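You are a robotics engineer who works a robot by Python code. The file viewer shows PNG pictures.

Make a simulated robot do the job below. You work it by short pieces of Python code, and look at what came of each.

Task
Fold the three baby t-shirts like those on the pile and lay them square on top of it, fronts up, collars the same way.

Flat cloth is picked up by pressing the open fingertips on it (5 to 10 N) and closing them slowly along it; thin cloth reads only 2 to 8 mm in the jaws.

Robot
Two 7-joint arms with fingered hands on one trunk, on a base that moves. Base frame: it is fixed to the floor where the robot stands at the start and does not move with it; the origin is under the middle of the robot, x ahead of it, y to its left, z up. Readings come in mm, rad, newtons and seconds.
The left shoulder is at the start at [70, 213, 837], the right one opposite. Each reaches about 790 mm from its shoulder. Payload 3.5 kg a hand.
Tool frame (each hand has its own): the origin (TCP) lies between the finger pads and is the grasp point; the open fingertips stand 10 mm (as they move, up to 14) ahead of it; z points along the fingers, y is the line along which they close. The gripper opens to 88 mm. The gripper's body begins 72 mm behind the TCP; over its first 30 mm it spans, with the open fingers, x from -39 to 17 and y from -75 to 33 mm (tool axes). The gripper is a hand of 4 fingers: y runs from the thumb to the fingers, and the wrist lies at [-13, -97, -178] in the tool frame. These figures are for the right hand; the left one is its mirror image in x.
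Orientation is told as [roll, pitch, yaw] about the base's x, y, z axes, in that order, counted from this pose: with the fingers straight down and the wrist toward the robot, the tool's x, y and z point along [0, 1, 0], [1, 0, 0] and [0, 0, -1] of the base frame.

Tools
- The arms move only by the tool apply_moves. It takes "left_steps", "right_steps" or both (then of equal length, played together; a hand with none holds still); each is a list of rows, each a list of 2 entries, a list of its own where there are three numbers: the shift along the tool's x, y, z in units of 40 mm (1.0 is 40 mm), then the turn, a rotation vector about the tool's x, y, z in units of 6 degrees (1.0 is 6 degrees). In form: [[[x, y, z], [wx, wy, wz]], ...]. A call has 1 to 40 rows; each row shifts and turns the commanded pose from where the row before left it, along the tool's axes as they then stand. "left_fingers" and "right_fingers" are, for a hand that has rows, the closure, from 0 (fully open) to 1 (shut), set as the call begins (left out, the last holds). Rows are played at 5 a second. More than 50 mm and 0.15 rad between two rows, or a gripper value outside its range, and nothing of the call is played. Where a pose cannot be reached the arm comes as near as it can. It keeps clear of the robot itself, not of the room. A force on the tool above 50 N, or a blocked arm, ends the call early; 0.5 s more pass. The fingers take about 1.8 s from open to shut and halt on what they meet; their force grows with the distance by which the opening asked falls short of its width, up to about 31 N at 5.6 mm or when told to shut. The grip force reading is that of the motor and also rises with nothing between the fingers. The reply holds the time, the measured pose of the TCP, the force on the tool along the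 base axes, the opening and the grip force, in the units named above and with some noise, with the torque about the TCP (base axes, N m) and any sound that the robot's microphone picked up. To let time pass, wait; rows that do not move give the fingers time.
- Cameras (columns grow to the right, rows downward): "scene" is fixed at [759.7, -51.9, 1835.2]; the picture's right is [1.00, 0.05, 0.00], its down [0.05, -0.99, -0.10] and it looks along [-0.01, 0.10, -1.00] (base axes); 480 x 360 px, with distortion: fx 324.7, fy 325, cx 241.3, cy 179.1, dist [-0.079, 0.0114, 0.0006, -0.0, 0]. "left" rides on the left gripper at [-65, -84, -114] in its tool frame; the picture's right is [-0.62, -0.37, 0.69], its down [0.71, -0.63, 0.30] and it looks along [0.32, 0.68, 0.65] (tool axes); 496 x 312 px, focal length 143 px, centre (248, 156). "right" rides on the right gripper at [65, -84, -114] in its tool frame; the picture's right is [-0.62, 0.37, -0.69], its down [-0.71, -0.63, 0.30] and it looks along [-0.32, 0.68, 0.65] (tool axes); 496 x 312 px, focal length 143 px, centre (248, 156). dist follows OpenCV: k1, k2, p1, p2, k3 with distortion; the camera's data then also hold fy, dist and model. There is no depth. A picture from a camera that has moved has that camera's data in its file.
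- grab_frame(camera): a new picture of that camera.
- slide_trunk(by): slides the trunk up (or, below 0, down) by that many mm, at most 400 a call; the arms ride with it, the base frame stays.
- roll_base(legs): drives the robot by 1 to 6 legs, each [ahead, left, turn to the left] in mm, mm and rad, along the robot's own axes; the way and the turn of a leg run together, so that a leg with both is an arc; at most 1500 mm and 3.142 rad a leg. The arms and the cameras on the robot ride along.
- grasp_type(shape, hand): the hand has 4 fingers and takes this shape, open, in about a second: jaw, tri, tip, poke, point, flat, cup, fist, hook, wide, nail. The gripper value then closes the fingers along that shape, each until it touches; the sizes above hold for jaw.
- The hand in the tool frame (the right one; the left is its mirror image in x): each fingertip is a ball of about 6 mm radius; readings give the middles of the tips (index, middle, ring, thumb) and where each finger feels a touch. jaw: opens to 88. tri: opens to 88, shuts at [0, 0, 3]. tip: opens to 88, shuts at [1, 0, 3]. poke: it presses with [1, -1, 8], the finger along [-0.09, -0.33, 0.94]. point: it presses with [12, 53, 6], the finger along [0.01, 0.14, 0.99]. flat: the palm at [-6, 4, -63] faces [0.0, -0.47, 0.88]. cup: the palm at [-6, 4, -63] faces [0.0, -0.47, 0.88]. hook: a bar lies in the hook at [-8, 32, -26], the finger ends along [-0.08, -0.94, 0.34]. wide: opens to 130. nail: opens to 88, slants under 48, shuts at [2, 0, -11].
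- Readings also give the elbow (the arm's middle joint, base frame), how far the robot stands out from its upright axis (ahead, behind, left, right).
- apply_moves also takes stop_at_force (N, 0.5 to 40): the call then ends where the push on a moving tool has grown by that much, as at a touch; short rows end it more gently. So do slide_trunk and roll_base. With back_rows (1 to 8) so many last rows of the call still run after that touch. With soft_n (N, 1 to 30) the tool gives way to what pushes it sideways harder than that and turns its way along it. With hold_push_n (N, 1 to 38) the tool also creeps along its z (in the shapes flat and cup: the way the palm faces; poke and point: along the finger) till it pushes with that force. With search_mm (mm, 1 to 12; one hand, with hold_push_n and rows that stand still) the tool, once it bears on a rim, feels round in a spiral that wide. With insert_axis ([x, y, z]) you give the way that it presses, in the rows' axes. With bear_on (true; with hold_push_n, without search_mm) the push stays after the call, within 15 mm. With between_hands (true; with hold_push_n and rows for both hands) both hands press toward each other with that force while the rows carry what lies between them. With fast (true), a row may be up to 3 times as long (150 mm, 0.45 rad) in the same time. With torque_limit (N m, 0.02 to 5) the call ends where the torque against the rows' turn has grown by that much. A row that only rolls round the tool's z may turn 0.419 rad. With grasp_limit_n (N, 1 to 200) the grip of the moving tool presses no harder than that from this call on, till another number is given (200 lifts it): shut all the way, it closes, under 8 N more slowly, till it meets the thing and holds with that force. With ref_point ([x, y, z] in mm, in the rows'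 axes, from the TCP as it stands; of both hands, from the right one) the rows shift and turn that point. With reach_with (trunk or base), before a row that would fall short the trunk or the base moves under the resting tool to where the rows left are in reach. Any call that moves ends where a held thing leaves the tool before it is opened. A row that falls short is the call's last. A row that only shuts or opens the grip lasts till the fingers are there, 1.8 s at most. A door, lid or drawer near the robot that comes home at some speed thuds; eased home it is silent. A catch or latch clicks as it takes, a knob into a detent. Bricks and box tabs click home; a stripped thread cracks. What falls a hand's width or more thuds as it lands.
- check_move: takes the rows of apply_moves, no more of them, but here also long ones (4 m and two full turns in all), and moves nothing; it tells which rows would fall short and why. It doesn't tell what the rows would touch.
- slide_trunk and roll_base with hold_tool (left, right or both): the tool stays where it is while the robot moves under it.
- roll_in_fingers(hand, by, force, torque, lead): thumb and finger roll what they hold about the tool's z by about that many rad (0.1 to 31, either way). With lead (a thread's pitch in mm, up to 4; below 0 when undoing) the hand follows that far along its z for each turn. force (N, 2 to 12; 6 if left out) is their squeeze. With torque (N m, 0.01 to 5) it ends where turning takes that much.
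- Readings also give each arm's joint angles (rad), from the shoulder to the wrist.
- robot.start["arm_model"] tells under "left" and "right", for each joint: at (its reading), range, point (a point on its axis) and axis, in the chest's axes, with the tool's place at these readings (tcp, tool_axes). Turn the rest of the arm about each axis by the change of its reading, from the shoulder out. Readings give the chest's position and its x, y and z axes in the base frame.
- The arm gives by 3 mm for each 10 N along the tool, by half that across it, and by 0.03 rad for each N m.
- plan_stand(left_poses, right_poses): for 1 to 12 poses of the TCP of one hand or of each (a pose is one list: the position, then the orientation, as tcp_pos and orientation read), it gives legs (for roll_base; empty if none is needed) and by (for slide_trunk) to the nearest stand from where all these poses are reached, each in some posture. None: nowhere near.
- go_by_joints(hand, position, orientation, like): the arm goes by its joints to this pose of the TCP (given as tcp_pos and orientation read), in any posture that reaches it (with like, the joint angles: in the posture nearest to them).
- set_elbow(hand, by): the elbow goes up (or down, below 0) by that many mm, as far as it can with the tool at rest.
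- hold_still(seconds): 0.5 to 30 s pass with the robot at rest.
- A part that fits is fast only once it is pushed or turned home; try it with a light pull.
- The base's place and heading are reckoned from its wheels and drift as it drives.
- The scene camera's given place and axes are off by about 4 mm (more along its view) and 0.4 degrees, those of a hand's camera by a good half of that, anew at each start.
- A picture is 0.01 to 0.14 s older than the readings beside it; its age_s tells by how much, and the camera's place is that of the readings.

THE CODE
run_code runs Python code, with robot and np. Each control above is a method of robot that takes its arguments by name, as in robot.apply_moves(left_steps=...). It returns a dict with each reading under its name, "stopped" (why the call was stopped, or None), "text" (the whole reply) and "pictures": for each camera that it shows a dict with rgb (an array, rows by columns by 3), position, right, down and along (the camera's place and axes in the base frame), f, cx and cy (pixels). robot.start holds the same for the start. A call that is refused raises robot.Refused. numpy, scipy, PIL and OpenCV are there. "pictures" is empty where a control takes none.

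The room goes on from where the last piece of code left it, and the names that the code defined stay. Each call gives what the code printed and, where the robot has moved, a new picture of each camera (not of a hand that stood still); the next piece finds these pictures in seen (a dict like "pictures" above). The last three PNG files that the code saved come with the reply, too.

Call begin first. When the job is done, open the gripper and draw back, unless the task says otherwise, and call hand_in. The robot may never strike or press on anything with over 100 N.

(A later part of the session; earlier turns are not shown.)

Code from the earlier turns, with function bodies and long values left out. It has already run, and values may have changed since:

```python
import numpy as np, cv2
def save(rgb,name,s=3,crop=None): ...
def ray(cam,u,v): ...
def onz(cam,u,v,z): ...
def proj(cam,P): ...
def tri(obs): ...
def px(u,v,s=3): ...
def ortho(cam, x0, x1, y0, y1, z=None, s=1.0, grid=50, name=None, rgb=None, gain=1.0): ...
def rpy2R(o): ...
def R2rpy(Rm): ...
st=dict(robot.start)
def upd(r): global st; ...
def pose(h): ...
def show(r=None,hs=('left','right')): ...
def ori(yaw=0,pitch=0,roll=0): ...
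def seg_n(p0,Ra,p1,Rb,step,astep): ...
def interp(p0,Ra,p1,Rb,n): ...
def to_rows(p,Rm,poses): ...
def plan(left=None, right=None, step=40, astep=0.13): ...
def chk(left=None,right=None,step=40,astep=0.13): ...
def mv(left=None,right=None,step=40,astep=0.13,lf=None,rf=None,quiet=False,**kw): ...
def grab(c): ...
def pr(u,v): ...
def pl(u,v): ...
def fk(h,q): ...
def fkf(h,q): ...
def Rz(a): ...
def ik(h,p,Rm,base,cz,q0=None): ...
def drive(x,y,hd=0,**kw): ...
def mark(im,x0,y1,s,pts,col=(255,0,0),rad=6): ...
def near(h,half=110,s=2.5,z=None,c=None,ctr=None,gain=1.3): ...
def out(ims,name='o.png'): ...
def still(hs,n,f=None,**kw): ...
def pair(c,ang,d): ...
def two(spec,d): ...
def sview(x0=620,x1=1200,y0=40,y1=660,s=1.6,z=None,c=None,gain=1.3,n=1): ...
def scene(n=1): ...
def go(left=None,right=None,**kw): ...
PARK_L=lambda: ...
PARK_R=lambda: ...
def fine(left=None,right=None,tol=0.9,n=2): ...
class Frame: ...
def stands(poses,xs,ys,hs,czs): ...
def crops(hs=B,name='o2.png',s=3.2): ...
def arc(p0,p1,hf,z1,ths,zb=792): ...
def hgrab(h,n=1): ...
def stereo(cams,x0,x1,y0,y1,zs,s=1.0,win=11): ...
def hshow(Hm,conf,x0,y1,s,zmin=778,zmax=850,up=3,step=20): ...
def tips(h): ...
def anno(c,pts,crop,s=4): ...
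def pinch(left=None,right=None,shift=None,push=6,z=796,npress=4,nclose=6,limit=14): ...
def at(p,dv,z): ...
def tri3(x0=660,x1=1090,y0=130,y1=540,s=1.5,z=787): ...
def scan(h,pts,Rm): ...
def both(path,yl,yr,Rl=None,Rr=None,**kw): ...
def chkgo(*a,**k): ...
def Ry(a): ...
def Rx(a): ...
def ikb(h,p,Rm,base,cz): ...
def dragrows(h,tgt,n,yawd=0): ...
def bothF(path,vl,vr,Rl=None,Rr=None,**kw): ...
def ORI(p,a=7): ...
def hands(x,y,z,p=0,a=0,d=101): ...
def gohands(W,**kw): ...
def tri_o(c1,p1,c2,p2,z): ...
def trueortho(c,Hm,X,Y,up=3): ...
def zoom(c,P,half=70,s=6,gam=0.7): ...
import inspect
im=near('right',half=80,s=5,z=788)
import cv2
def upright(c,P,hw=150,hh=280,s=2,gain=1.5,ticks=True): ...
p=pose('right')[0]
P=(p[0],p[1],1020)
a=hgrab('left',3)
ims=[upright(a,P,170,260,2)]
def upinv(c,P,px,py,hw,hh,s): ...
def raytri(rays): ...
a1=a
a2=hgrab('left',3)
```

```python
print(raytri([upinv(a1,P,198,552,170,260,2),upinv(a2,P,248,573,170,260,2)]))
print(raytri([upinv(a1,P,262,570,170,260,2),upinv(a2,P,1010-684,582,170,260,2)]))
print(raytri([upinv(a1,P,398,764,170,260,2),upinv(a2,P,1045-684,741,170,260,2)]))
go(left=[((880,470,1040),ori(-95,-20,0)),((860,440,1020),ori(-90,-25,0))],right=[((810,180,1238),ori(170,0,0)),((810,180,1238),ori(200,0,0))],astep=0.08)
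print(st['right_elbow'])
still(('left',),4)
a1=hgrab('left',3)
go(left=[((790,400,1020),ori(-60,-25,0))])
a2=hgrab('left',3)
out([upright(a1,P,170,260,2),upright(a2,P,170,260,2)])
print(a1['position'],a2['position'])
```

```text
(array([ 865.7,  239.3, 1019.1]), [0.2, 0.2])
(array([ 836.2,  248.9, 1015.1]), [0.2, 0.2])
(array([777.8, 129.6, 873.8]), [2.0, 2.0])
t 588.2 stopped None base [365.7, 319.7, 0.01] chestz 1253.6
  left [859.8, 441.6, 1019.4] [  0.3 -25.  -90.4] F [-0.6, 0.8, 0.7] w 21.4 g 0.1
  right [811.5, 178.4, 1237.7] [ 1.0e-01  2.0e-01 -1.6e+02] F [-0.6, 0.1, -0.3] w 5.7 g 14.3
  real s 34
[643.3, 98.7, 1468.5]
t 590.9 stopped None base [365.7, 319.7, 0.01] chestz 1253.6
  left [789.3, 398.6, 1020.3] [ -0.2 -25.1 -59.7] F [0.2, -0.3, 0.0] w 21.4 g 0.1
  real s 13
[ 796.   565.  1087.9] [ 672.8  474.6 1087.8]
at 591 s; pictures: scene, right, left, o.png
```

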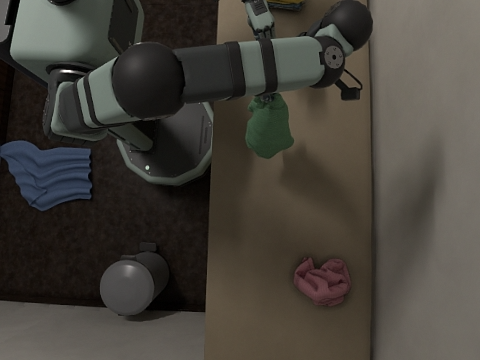

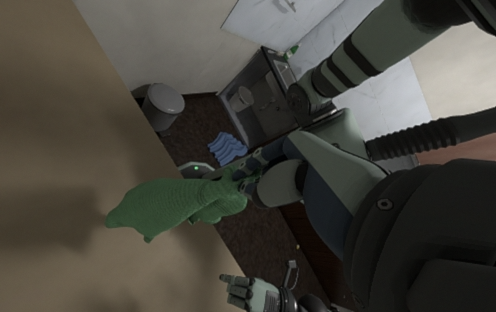

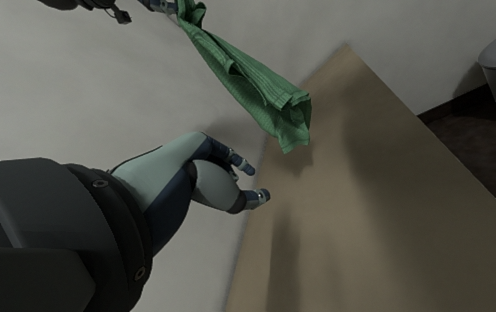

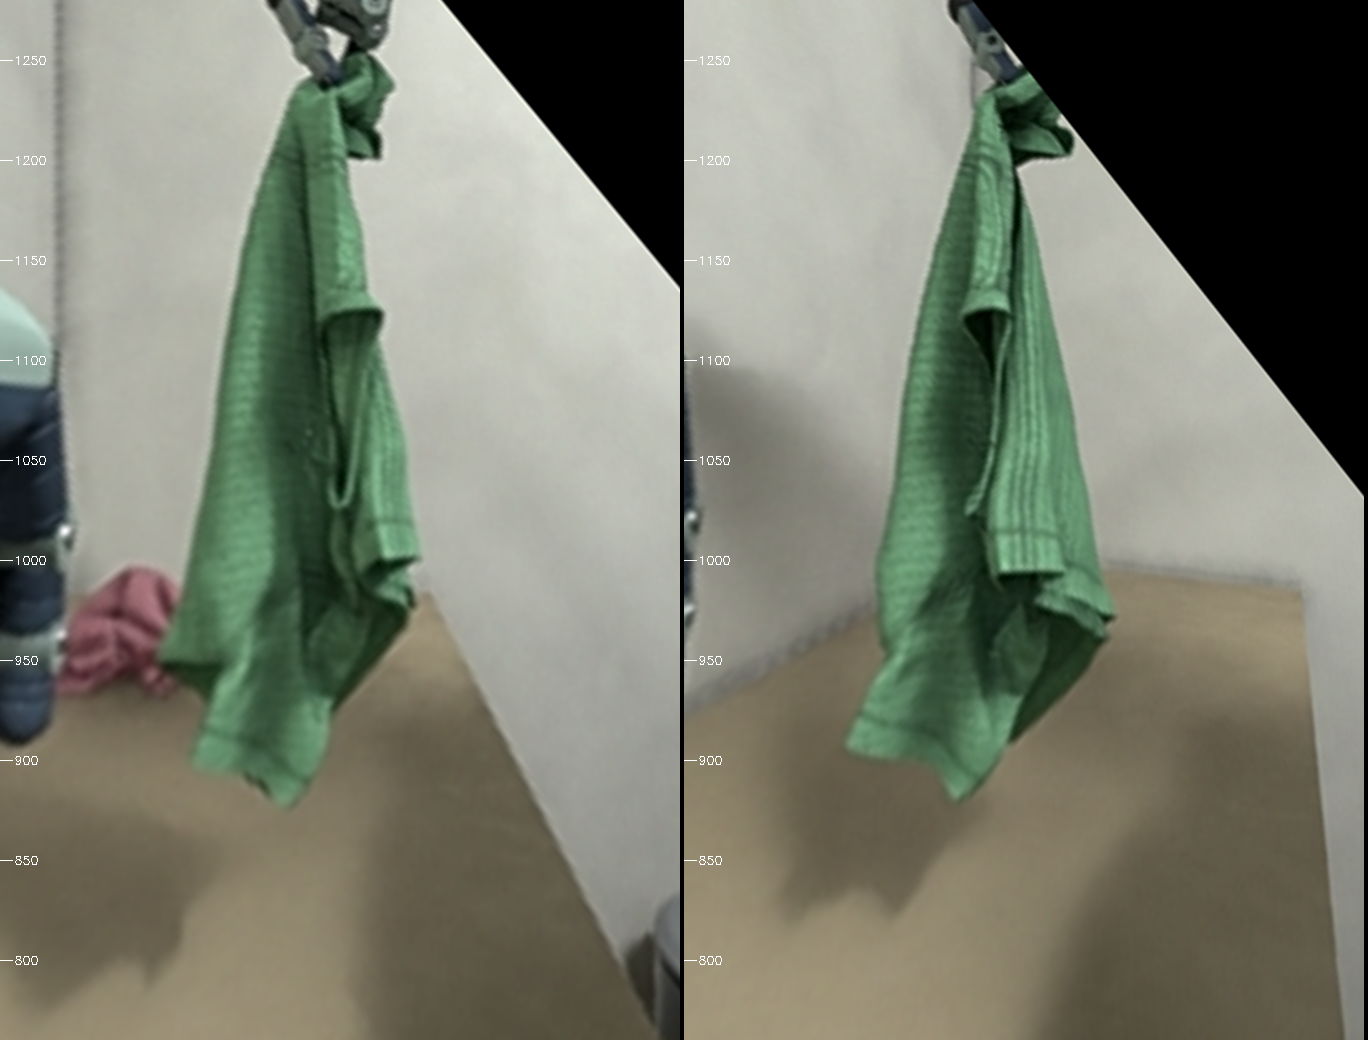

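```python
print(raytri([upinv(a1,P,381,559,170,260,2),upinv(a2,P,1000-684,573,170,260,2)]))
print(raytri([upinv(a1,P,420,558,170,260,2),upinv(a2,P,1063-684,573,170,260,2)]))
print(raytri([upinv(a1,P,342,507,170,260,2),upinv(a2,P,970-684,514,170,260,2)]))
go(left=[((770,330,1010),ori(-50,-35,-10))])
a3=hgrab('left',4)
Q=(790,250,1030)
out([upright(a3,Q,70,90,6),upright(a2,Q,70,90,6)])
print(a3['position'])
```

```text
(array([ 788.4,  245.5, 1014.2]), [1.1, 1.1])
(array([ 770.6,  222.4, 1009.9]), [0.8, 0.8])
(array([ 804.8,  240.5, 1035.1]), [1.0, 1.0])
t 592.1 stopped None base [365.7, 319.7, 0.01] chestz 1254.0
  left [769.9, 328.5, 1010.8] [-10.  -34.8 -50. ] F [0.2, 0.0, -0.7] w 21.4 g 0.0
  real s 8
[ 648.   407.2 1062.8]
at 592 s; pictures: scene, left, o.png
```

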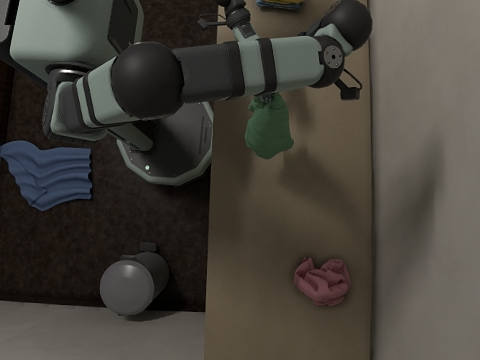

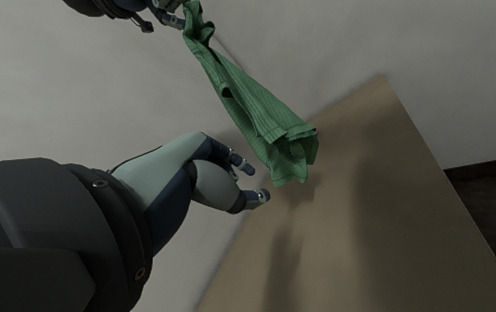

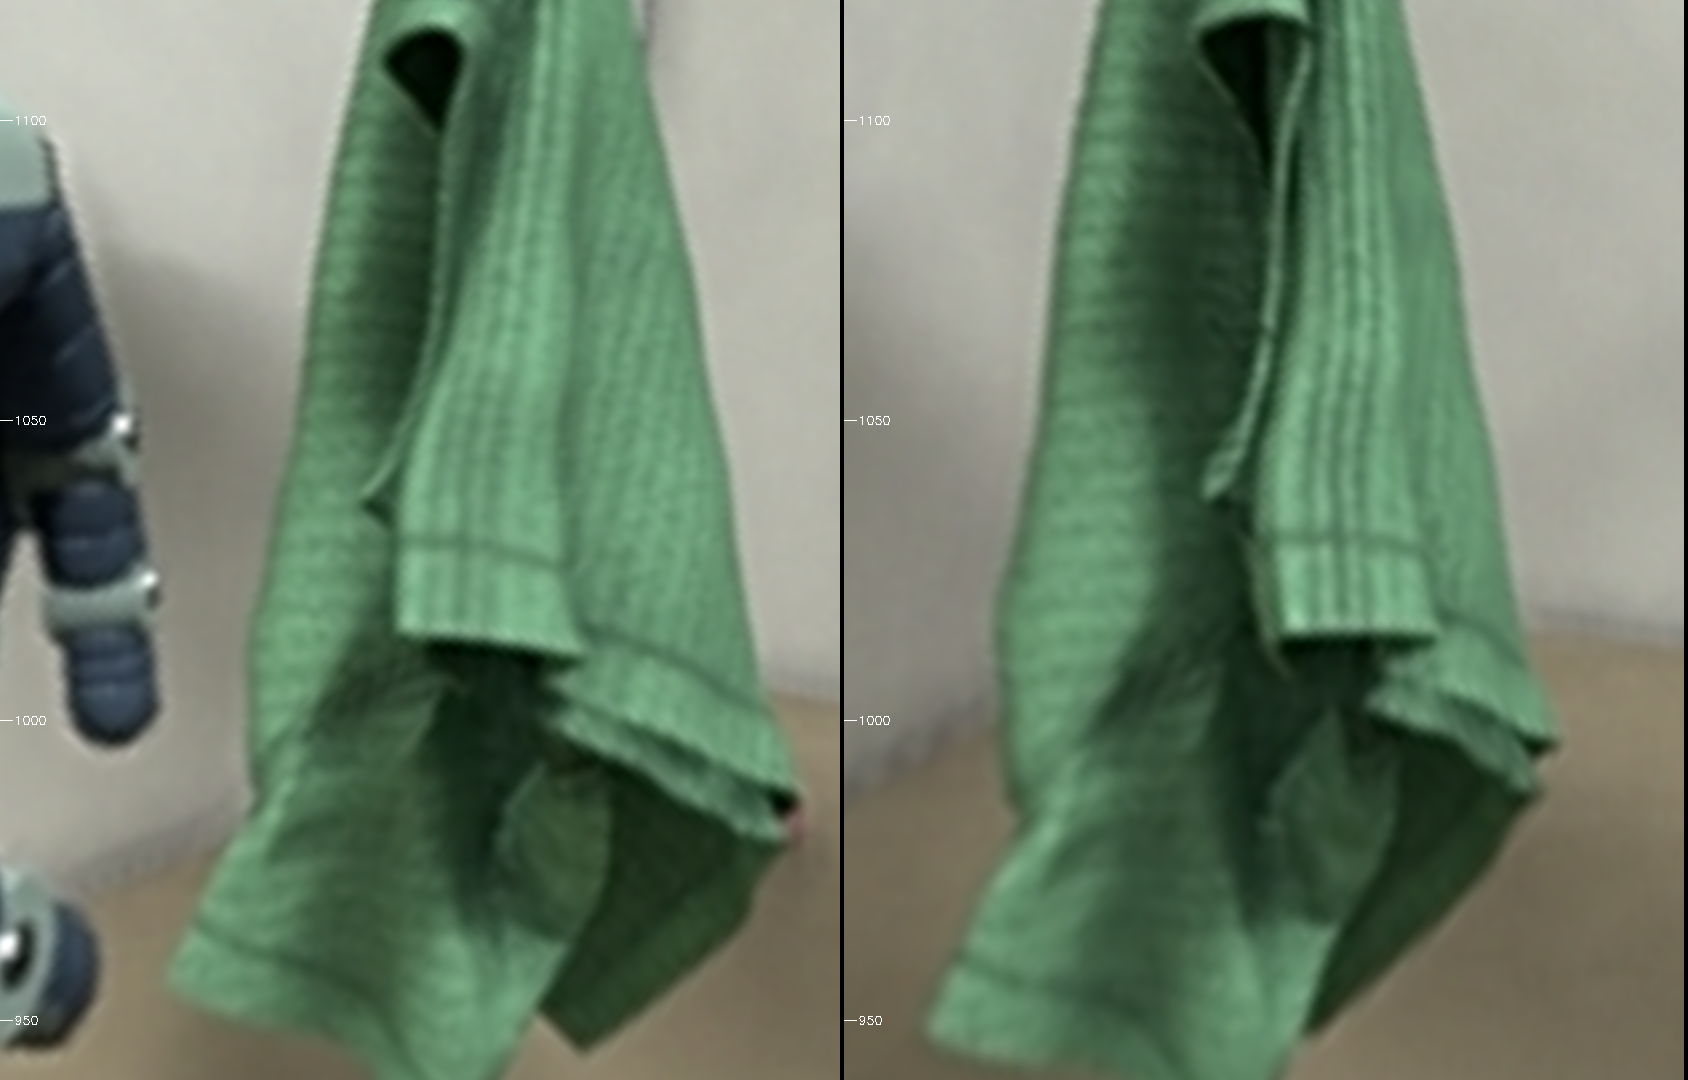

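```python
Rg=ori(45,0,-60); az=Rg[:,2]; print(az, Rg[:,1])
T=np.array([783,231,1022.])
pre=T-45*az
W=[((740,320,1030),ori(-10,-20,-35)),(pre,Rg)]
print(chk(left=W+[(T,Rg)])['text'][:200])
go(left=W,lf=0.48)
a4=hgrab('left',4)
def mark(im,c,P,pts,hw,hh,s,col=(255,0,0),rad=6):
    P=np.array(P,float); C=np.array(c['position'],float)
    d=P-C; d[2]=0; d/=np.linalg.norm(d); r=np.array([d[1],-d[0],0.])
    for q in pts:
        v=np.array(q,float)-C; t=((P-C)@d)/(v@d); X=C+t*v-P
        cv2.circle(im,(int((X@r+hw)*s),int((hh-X[2])*s)),int(rad*s*t),col,1)
    return im
im=upright(a4,T,70,80,6)
mark(im,a4,T,[T+28*Rg[:,1],T-28*Rg[:,1]],70,80,6); mark(im,a4,T,[T],70,80,6,(255,255,0),2)
out([im]); print(a4['position'])
```

```text
[ 0.61237244 -0.61237244 -0.5       ] [0.70710678 0.70710678 0.        ]
left hand would fall short: row 9, 10, 11, 12, 13, 14 (row 9: the arm would meet the robot's body; short by 6.0 mm and 0.105 rad; another posture of the arm reaches the last pose; with reach_with the 
NOT MOVED: left hand would fall short: row 9, 10, 11, 12, 13, 14 (row 9: the arm would meet the robot's body; short by 6.0 mm and 0.105 rad; another posture of the arm reaches the last pose; with reach_with the robot looks for a place from which the rows are in reach)
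left fingertips at the last pose, as now bent (base frame): [[771.0, 271.0, 1042.0], [728.0, 285.0, 1057.0], [717.0, 292.0, 1049.0], [746.0, 246.0, 1042.0]]
Traceback (most recent call last):
  File "code119", line 7, in <module>
    go(left=W,lf=0.48)
    ~~^^^^^^^^^^^^^^^^
  File "code23", line 3, in go
    def go(left=None,right=None,**kw): return _go(left,right,**kw)
                                              ~~~^^^^^^^^^^^^^^^^^
  File "code18", line 12, in go
    if not c.startswith('every'): print('NOT MOVED:',c); raise RuntimeError('unreachable')
                                                         ^^^^^^^^^^^^^^^^^^^^^^^^^^^^^^^^^
RuntimeError: unreachable
at 593 s; pictures: scene
```

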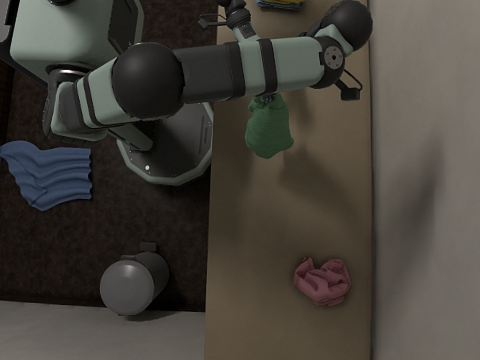

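```python
ax=np.array([811,179,0.])
for dy_,dx_,dyaw in [(0,0,-25),(40,30,-25),(60,50,-30),(60,60,-15),(80,20,-30)]:
    sh=np.array([dx_,dy_,0.])
    T2=ax+Rz(np.radians(dyaw))@(T-ax)+sh if abs(Rz(np.pi/2)[0,0])<1e-6 else ax+Rz(dyaw)@(T-ax)+sh
    Rg=ori(50+dyaw,0,-55); az=Rg[:,2]
    Wl=[((770,380,1030),ori(-10,-20,-35)),(T2-45*az,Rg),(T2,Rg)]
    pr=(np.r_[(ax+sh)[:2],1238],ori(200+dyaw,0,0))
    print(dx_,dy_,dyaw,T2.round(),chk(left=Wl,right=[pr]*3)['text'].split('fingertips')[0][:260])
```

```text
0 0 -25 [ 808.  238. 1022.] every row is in reach
left 
30 40 -25 [ 838.  278. 1022.] every row is in reach
left 
50 60 -30 [ 863.  298. 1022.] every row is in reach
left 
60 60 -15 [ 857.  296. 1022.] right hand would fall short: row 5, 6 (row 5: joint 6 at its end (1 is at the shoulder); short by 8.0 mm and 0.035 rad; no clear posture reaches the last pose from here; it does with the base 100.0 mm ahead and 0.0 to the left; it does with the tool turned by 
20 80 -30 [ 833.  318. 1022.] every row is in reach
left
at 593 s; pictures: scene
```

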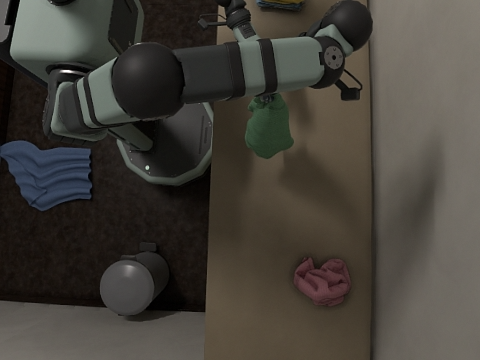

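```python
def mark(im,c,P,pts,hw,hh,s,col=(255,0,0),rad=6):
    P=np.array(P,float); C=np.array(c['position'],float)
    d=P-C; d[2]=0; d/=np.linalg.norm(d); r=np.array([d[1],-d[0],0.])
    for q in pts:
        v=np.array(q,float)-C; t=((P-C)@d)/(v@d); X=C+t*v-P
        cv2.circle(im,(int((X@r+hw)*s),int((hh-X[2])*s)),int(rad*s*t),col,1)
    return im
T=np.array([838,278,1022.]); Rg=ori(25,0,-55); az=Rg[:,2]
go(left=[((790,390,1030),ori(-45,-25,-20)),((840,400,1020),ori(-70,-30,-5))],right=[((820,190,1238),ori(190,0,0)),((841,219,1238),ori(175,0,0))],step=20,astep=0.08,lf=0.48)
still(('left',),6)
a1=hgrab('left',3)
go(left=[((820,370,1040),ori(-20,-15,-35)),(T-55*az,Rg)])
a2=hgrab('left',3)
ims=[]
for c_ in (a1,a2):
    im=upright(c_,T,70,80,6)
    mark(im,c_,T,[T+28*Rg[:,1],T-28*Rg[:,1]],70,80,6); mark(im,c_,T,[T],70,80,6,(255,255,0),2); ims.append(im)
out(ims); print(a1['position'],a2['position'])
```

```text
t 595.6 stopped None base [365.7, 319.7, 0.01] chestz 1253.8
  left [840.8, 402.4, 1018.6] [ -5.  -30.3 -70.2] F [0.3, -0.3, -0.2] w 44.1 g 0.1
  right [841.6, 220.1, 1236.0] [-1.000e-01 -3.000e-01  1.754e+02] F [-0.3, 1.0, -1.0] w 5.7 g 14.0
  real s 15
t 601.8 stopped None base [365.7, 319.7, 0.008] chestz 1256.1
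  left [818.6, 318.3, 1052.9] [-54.7  -0.1  25.2] F [-0.4, -0.3, -0.4] w 43.8 g 0.1
  real s 25
[ 745.1  506.5 1080.1] [ 720.9  333.2 1170.3]
at 602 s; pictures: scene, right, left, o.png
```

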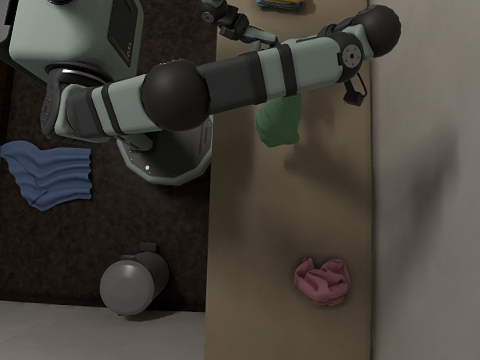

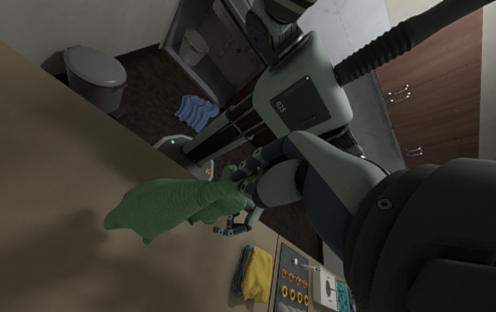

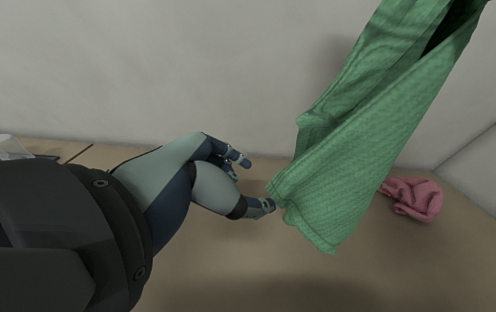

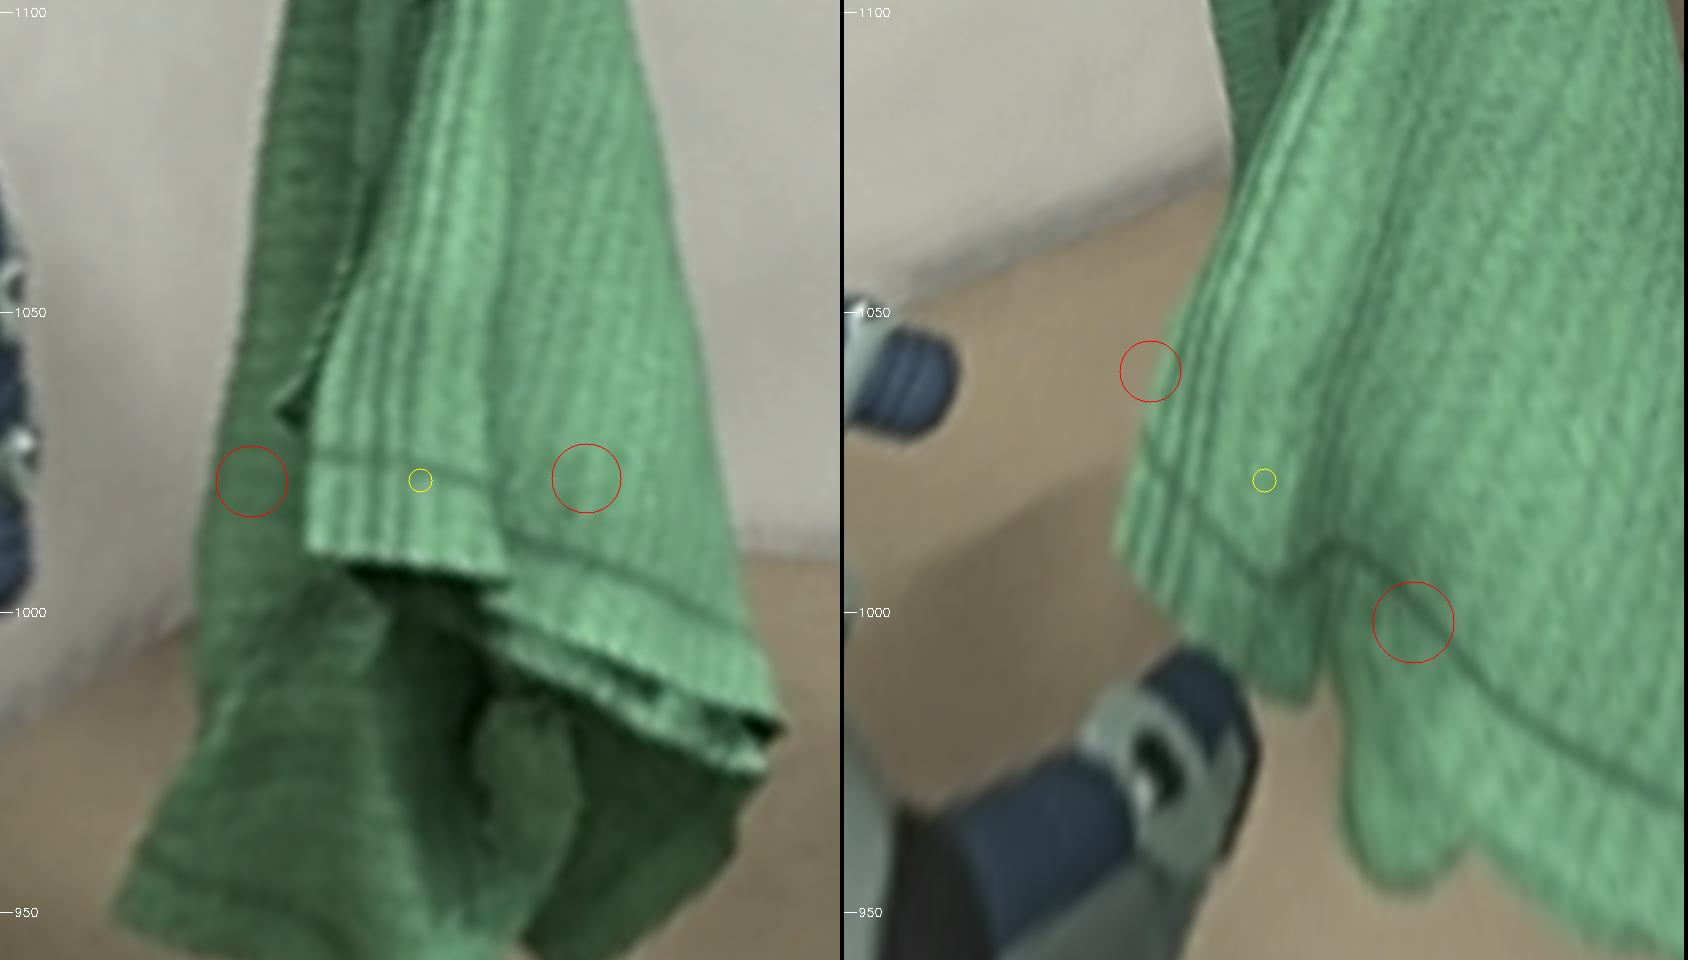

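```python
for nm,p1,p2 in [('seam/hem',(380,558),(1155-844,598)),('seam/stitch',(380,464),(1180-844,503)),('R',(507,580),(1300-844,708)),('L',(307,548),(1113-844,542))]:
    print(nm,raytri([upinv(a1,T,*p1,70,80,6),upinv(a2,T,*p2,70,80,6)]))
```

```text
seam/hem (array([ 836.9,  297.2, 1014.3]), [0.0, 0.0])
seam/stitch (array([ 837.8,  293.3, 1027.3]), [0.9, 0.9])
R (array([ 821.5,  280.2, 1007.6]), [0.5, 0.5])
L (array([ 846.6,  301.6, 1015.5]), [0.7, 0.7])
at 602 s; pictures: none, as the robot has not moved
```

```python
T=np.array([841,283,1023.]); Rg=ori(30,0,-55); az=Rg[:,2]
go(left=[(T-40*az,Rg),(T,Rg)],step=12)
fine(left=(T,Rg)) if 'left' in inspect.signature(fine).parameters else None
a1=hgrab('left',2)
still(('left',),7,f=1.0,grasp_limit_n=14); show(); print(st['left_fingertips'])
a2=hgrab('left',2)
out([upright(a1,T,60,70,6),upright(a2,T,60,70,6)])
```

```text
t 603.7 stopped None base [365.7, 319.7, 0.01] chestz 1252.2
  left [843.0, 282.4, 1023.3] [-55.2   0.   29.7] F [-0.5, 0.7, 0.1] w 43.8 g 0.0
  real s 13
t 608.3 stopped None base [365.7, 319.7, 0.008] chestz 1252.2
  left [841.9, 282.4, 1023.9] [-55.    0.1  30.3] F [-0.6, 1.1, 0.1] w 0.0 g 14.3
  right [840.1, 218.3, 1236.1] [ -0.3  -0.3 175.4] F [0.2, -0.2, 0.2] w 5.7 g 14.0
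[[-1.1, 3.2, 3.7], [6.1, -3.1, -43.3], [20.8, -6.3, -49.9], [0.4, -6.9, 3.6]]
at 608 s; pictures: scene, left, o.png
```

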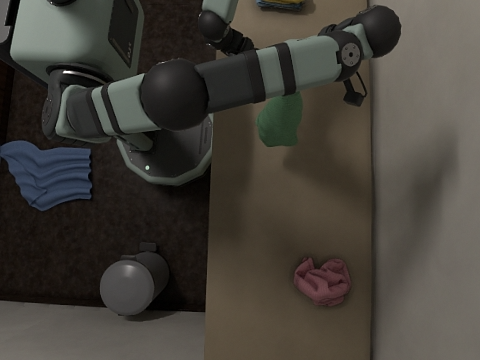

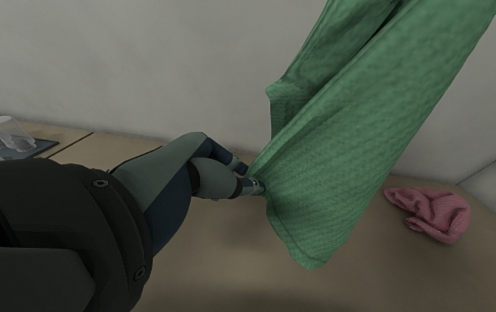

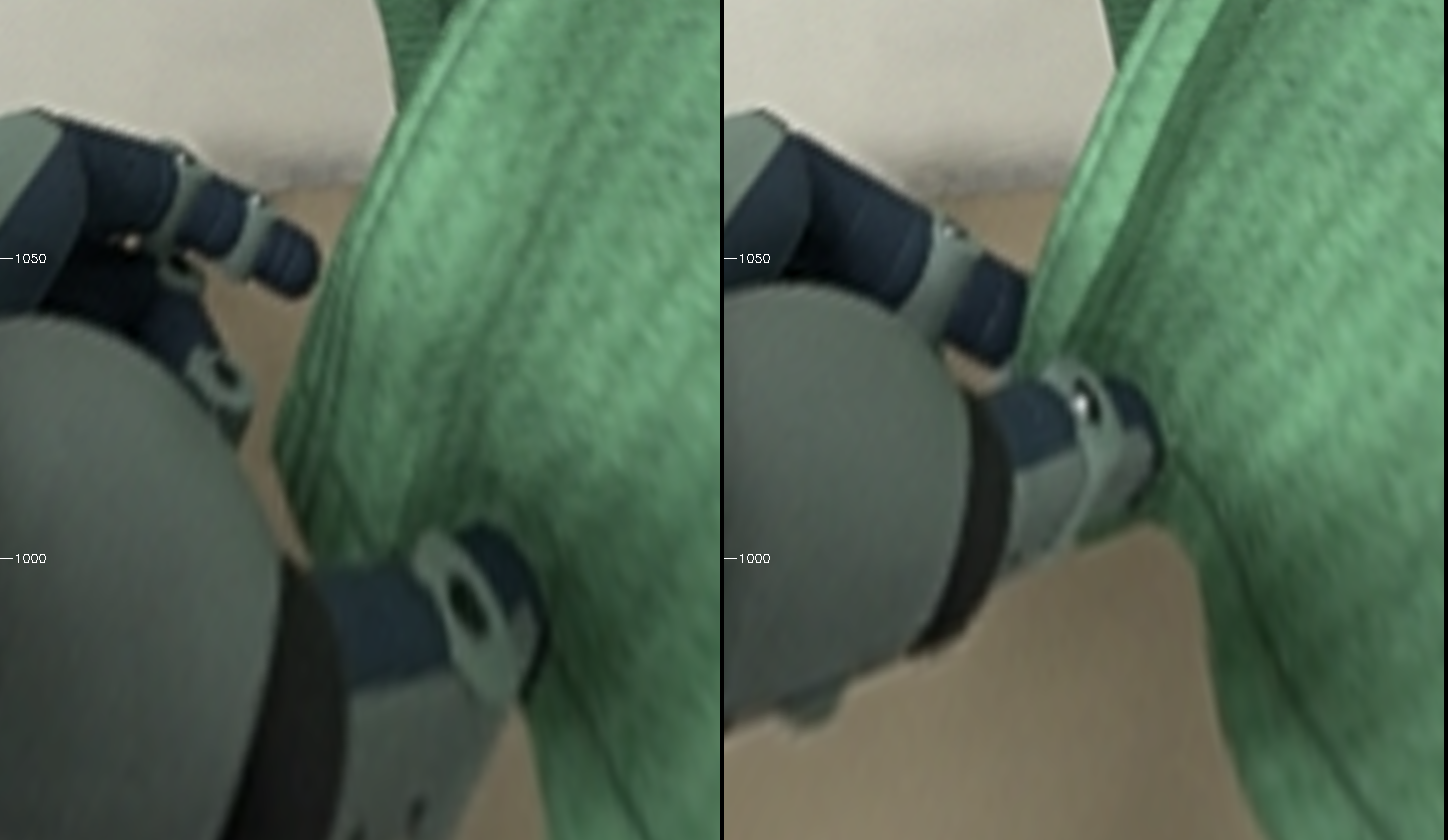

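```python
go(left=[(T+[0,60,35],ori(15,0,-45))],step=15)
a2=hgrab('left',2); b=hgrab('right',2)
save(a2['rgb'],'l.png',3); save(b['rgb'],'r.png',3)
```

```text
t 610.8 stopped None base [365.7, 319.7, 0.01] chestz 1252.7
  left [839.7, 344.0, 1059.1] [-44.7  -0.1  14.7] F [-0.1, -0.4, -0.9] w 0.0 g 13.8
  real s 23
at 611 s; pictures: scene, left, l.png, r.png
```

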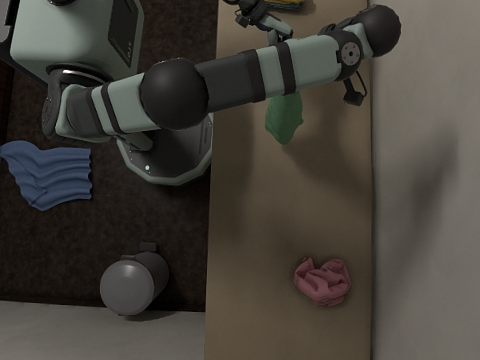

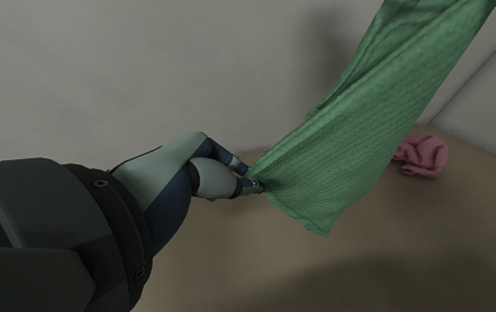

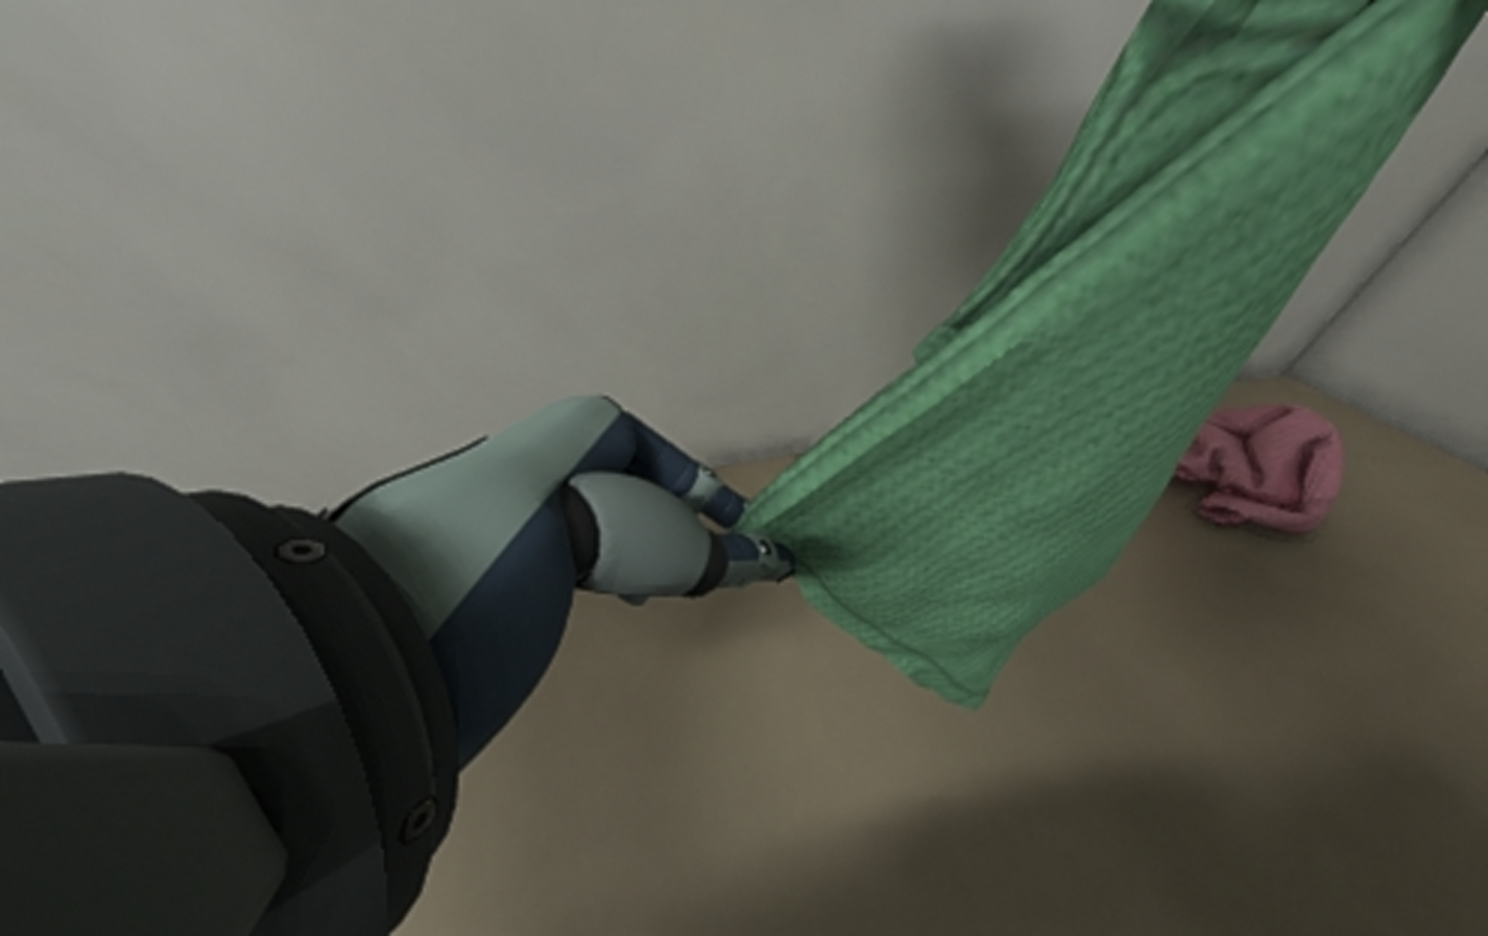

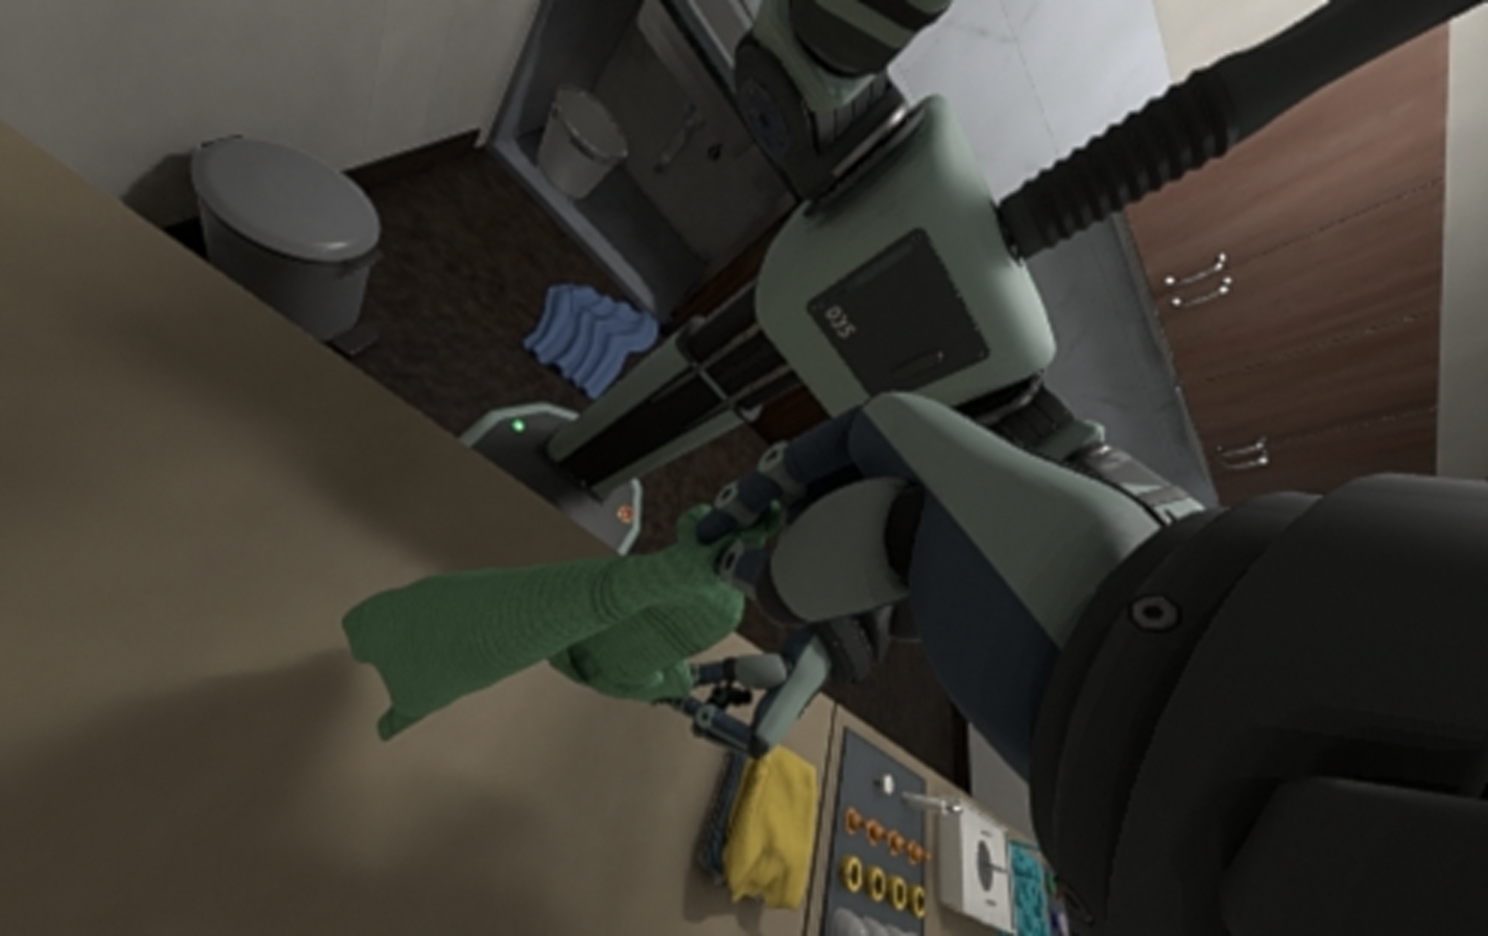

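```python
go(left=[((845,360,1110),ori(0,-5,-40)),((850,370,1190),ori(-20,-10,-30))],right=[((835,190,1220),ori(130,0,0)),((835,180,1170),ori(80,-5,10))],step=25,astep=0.1)
still(('right',),7,f=0.45)
go(left=[((855,380,1240),ori(-45,-10,-20)),((860,400,1245),ori(-90,-10,-5))],right=[((820,130,1210),ori(70,-10,10)),((800,60,1130),ori(70,-25,5))],step=25,astep=0.1)
still(('right',),5)
p=pose('left')[0]; P=(p[0],p[1],1020)
b=hgrab('right',3); a=hgrab('left',2)
out([upright(b,P,170,260,2)]); save(a['rgb'],'l.png',2)
```

```text
t 618.3 stopped None base [365.7, 319.7, 0.008] chestz 1254.2
  left [850.7, 369.5, 1189.1] [-29.9 -10.2 -20.1] F [-0.4, -0.2, 0.1] w 0.0 g 13.6
  right [835.6, 180.3, 1169.4] [10.  -5.  79.8] F [-0.4, 0.1, 0.5] w 5.6 g 13.8
  real s 56
t 624.6 stopped None base [365.7, 319.7, 0.008] chestz 1254.2
  left [859.8, 399.0, 1245.4] [ -5.2 -10.  -89.8] F [-1.1, 0.4, -0.8] w 0.0 g 13.7
  right [801.0, 58.2, 1130.4] [  5.  -24.6  70.2] F [0.0, -0.1, 1.0] w 49.3 g 0.0
  real s 52
at 626 s; pictures: scene, right, left, o.png, l.png
```

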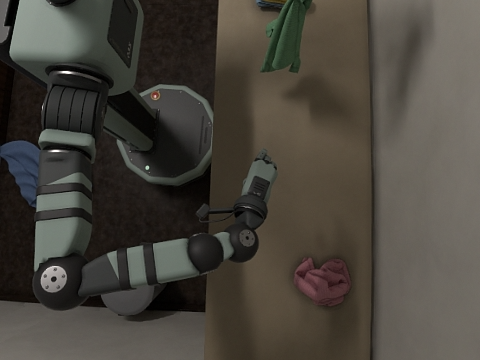

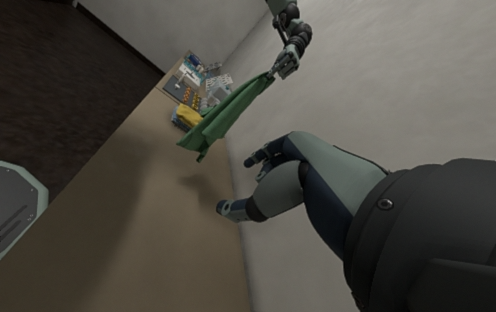

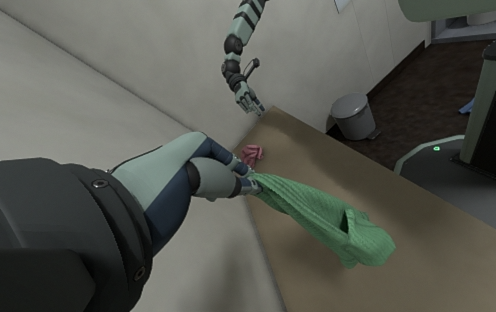

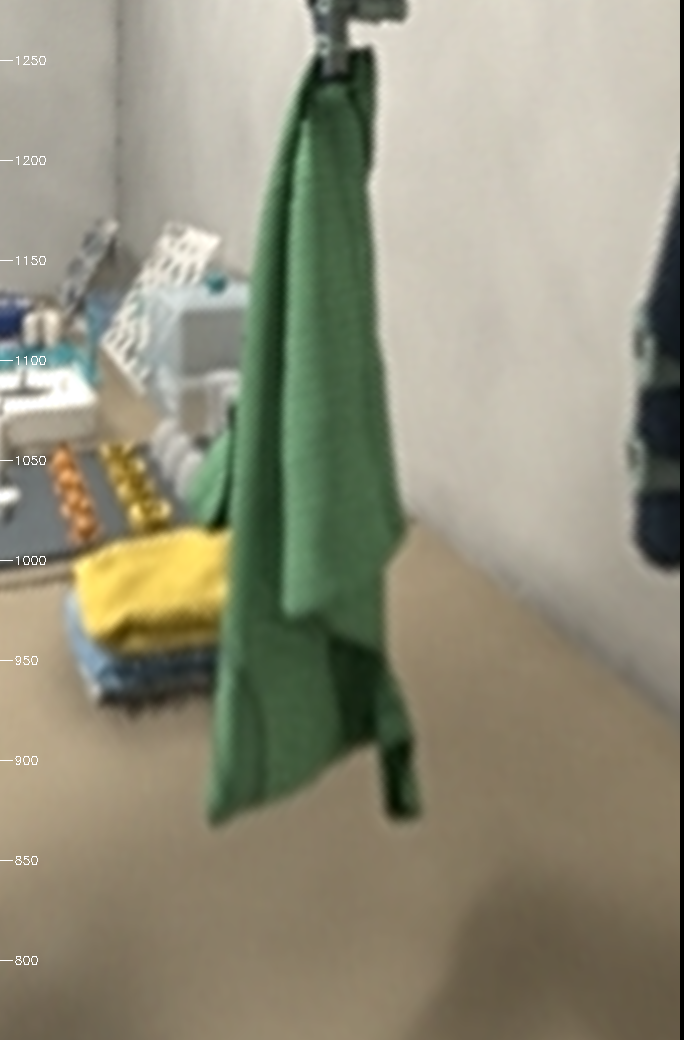

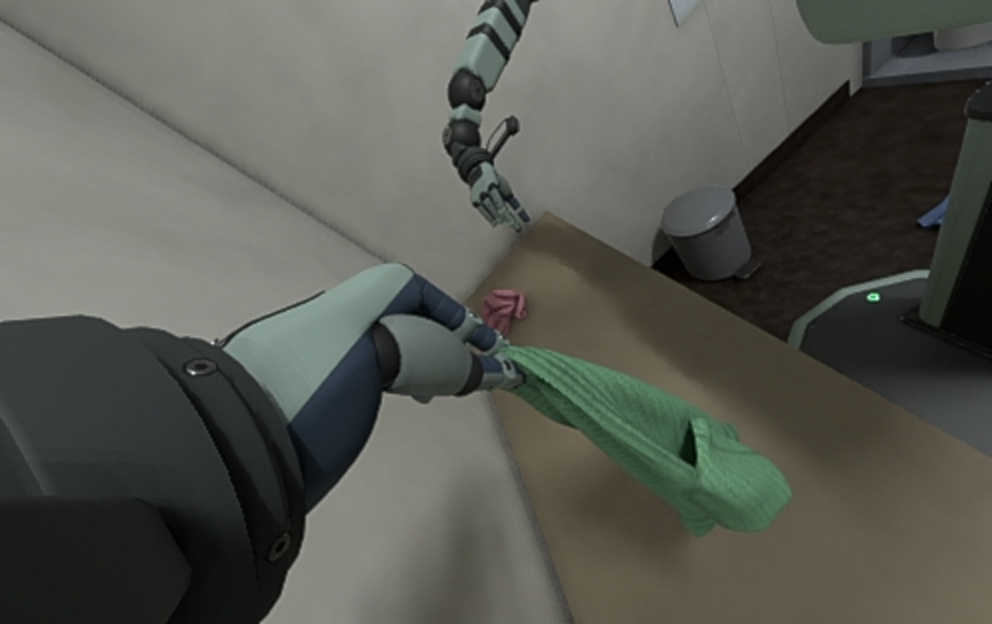

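```python
go(right=[((900,150,1060),ori(90,-25,5)),((960,250,1020),ori(115,-25,5))])
b1=hgrab('right',3)
go(right=[((860,250,1020),ori(70,-30,5))])
b2=hgrab('right',3)
out([upright(b1,P,130,240,2.5),upright(b2,P,130,240,2.5)]); print(b1['position'],b2['position'])
```

```text
NOT MOVED: right hand would fall short: row 8 (row 8: the arm is stretched; short by 31.0 mm and 0.105 rad; no clear posture reaches the last pose from here; it does with the base 100.0 mm ahead and 0.0 to the left; it does with the tool turned by [0.192, -0.436, -0.227] rad about the base axes; with reach_with the robot looks for a place from which the rows are in reach)
right fingertips at the last pose, as now bent (base frame): [[949.0, 278.0, 1032.0], [978.0, 238.0, 1055.0], [993.0, 239.0, 1060.0], [972.0, 226.0, 1006.0]]
Traceback (most recent call last):
  File "code126", line 2, in <module>
    go(right=[((900,150,1060),ori(90,-25,5)),((960,250,1020),ori(115,-25,5))])
    ~~^^^^^^^^^^^^^^^^^^^^^^^^^^^^^^^^^^^^^^^^^^^^^^^^^^^^^^^^^^^^^^^^^^^^^^^^
  File "code23", line 3, in go
    def go(left=None,right=None,**kw): return _go(left,right,**kw)
                                              ~~~^^^^^^^^^^^^^^^^^
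  File "code18", line 12, in go
    if not c.startswith('every'): print('NOT MOVED:',c); raise RuntimeError('unreachable')
                                                         ^^^^^^^^^^^^^^^^^^^^^^^^^^^^^^^^^
RuntimeError: unreachable
at 629 s; pictures: scene
```

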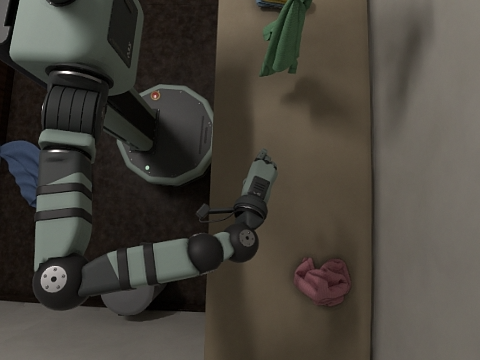

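```python
go(left=[((840,420,1243),ori(-125,-5,-3)),((830,430,1240),ori(-165,0,0))],right=[((850,130,1060),ori(80,-25,5)),((880,200,1020),ori(95,-25,5))],astep=0.09)
still(('right',),5)
p=pose('left')[0]; P=(p[0],p[1],1020)
b1=hgrab('right',3)
go(right=[((800,250,1020),ori(55,-30,5))])
b2=hgrab('right',3)
out([upright(b1,P,130,240,2.5),upright(b2,P,130,240,2.5)]); print(b1['position'],b2['position'])
```

```text
t 631.7 stopped stopped in row 7 (left hand): the arm was blocked (arm near the robot's body); the commanded pose is now the measured one base [365.7, 319.7, 0.01] chestz 1253.6
  left [844.0, 416.2, 1245.3] [  -3.3   -6.2 -116.7] F [-0.2, 0.5, -0.3] w 0.0 g 14.2
  right [836.2, 114.8, 1078.5] [  5.  -25.2  77.6] F [-0.2, -0.3, 0.6] w 49.3 g 0.1
  real s 12
Traceback (most recent call last):
  File "code127", line 2, in <module>
    go(left=[((840,420,1243),ori(-125,-5,-3)),((830,430,1240),ori(-165,0,0))],right=[((850,130,1060),ori(80,-25,5)),((880,200,1020),ori(95,-25,5))],astep=0.09)
    ~~^^^^^^^^^^^^^^^^^^^^^^^^^^^^^^^^^^^^^^^^^^^^^^^^^^^^^^^^^^^^^^^^^^^^^^^^^^^^^^^^^^^^^^^^^^^^^^^^^^^^^^^^^^^^^^^^^^^^^^^^^^^^^^^^^^^^^^^^^^^^^^^^^^^^^^^^^
  File "code23", line 3, in go
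    def go(left=None,right=None,**kw): return _go(left,right,**kw)
                                              ~~~^^^^^^^^^^^^^^^^^
  File "code18", line 15, in go
    if r['stopped'] and 'stop_at_force' not in kw: raise RuntimeError(r['stopped'])
                                                   ^^^^^^^^^^^^^^^^^^^^^^^^^^^^^^^^
RuntimeError: stopped in row 7 (left hand): the arm was blocked (arm near the robot's body); the commanded pose is now the measured one
at 632 s; pictures: scene, right, left
```

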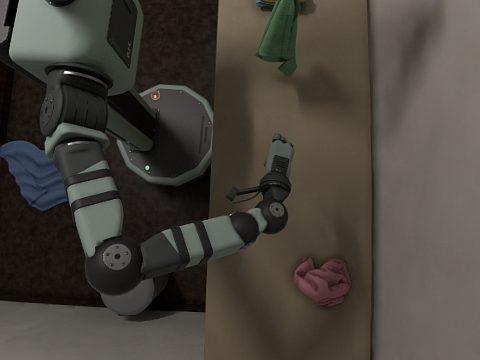

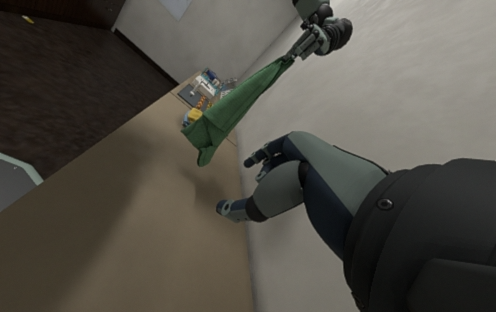

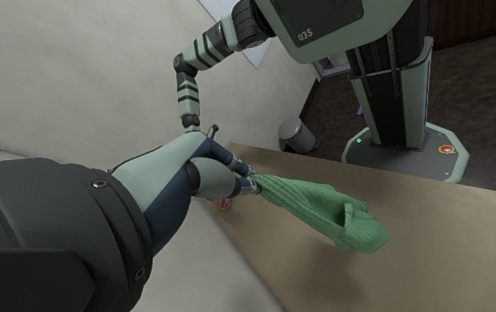

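```python
print(st['left_elbow'],st['left_joint angles'],st['right_elbow'],st['right_joint angles'])
print([ (j['range']) for j in robot.start['arm_model']['left']['joints']] if 'joints' in robot.start['arm_model']['left'] else robot.start['arm_model']['left'])
p=pose('left')[0]; P=(p[0],p[1],1020)
b1=hgrab('right',3)
out([upright(b1,P,130,240,2.5)])
```

```text
[648.3, 631.6, 1433.9] [2.354, 0.408, 0.635, 1.293, -0.377, -1.477, -1.33] [579.4, -143.5, 1330.5] [2.243, 1.045, 0.482, 1.758, -0.056, -0.836, -1.691]
{'at': [2.89009, 0.12776, 0.04887, 0.73339, 1.07826, -1.43763, -1.14406], 'range': [[-1.15192, 2.96706], [-0.40143, 2.56563], [-2.56563, 2.56563], [0.03491, 2.51327], [-1.46608, 1.46608], [-2.00713, 2.00713], [-3.00197, 3.00197]], 'point': [[67.8, 144.8, 0.5], [67.8, 212.2, 0.5], [89.4, 223.5, 85.6], [167.9, 248.2, 277.3], [335.8, 265.4, 423.7], [365.2, 330.7, 434.1], [398.6, 330.7, 390.3]], 'axis': [[0.0, -1.0, -0.0008], [-0.9692, -0.0002, 0.2463], [-0.2442, -0.1267, -0.9614], [0.016, 0.9908, -0.1346], [-0.5568, 0.1206, 0.8219], [0.7242, -0.4141, 0.5514], [-0.6058, -0.0002, 0.7956]], 'slides': [False, False, False, False, False, False, False], 'tcp': [463.0, 318.1, 256.7], 'tool_axes': [[0.0001, 1.0, 0.0003], [1.0, -0.0001, 0.005], [0.005, 0.0003, -1.0]]}
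at 634 s; pictures: o.png
```

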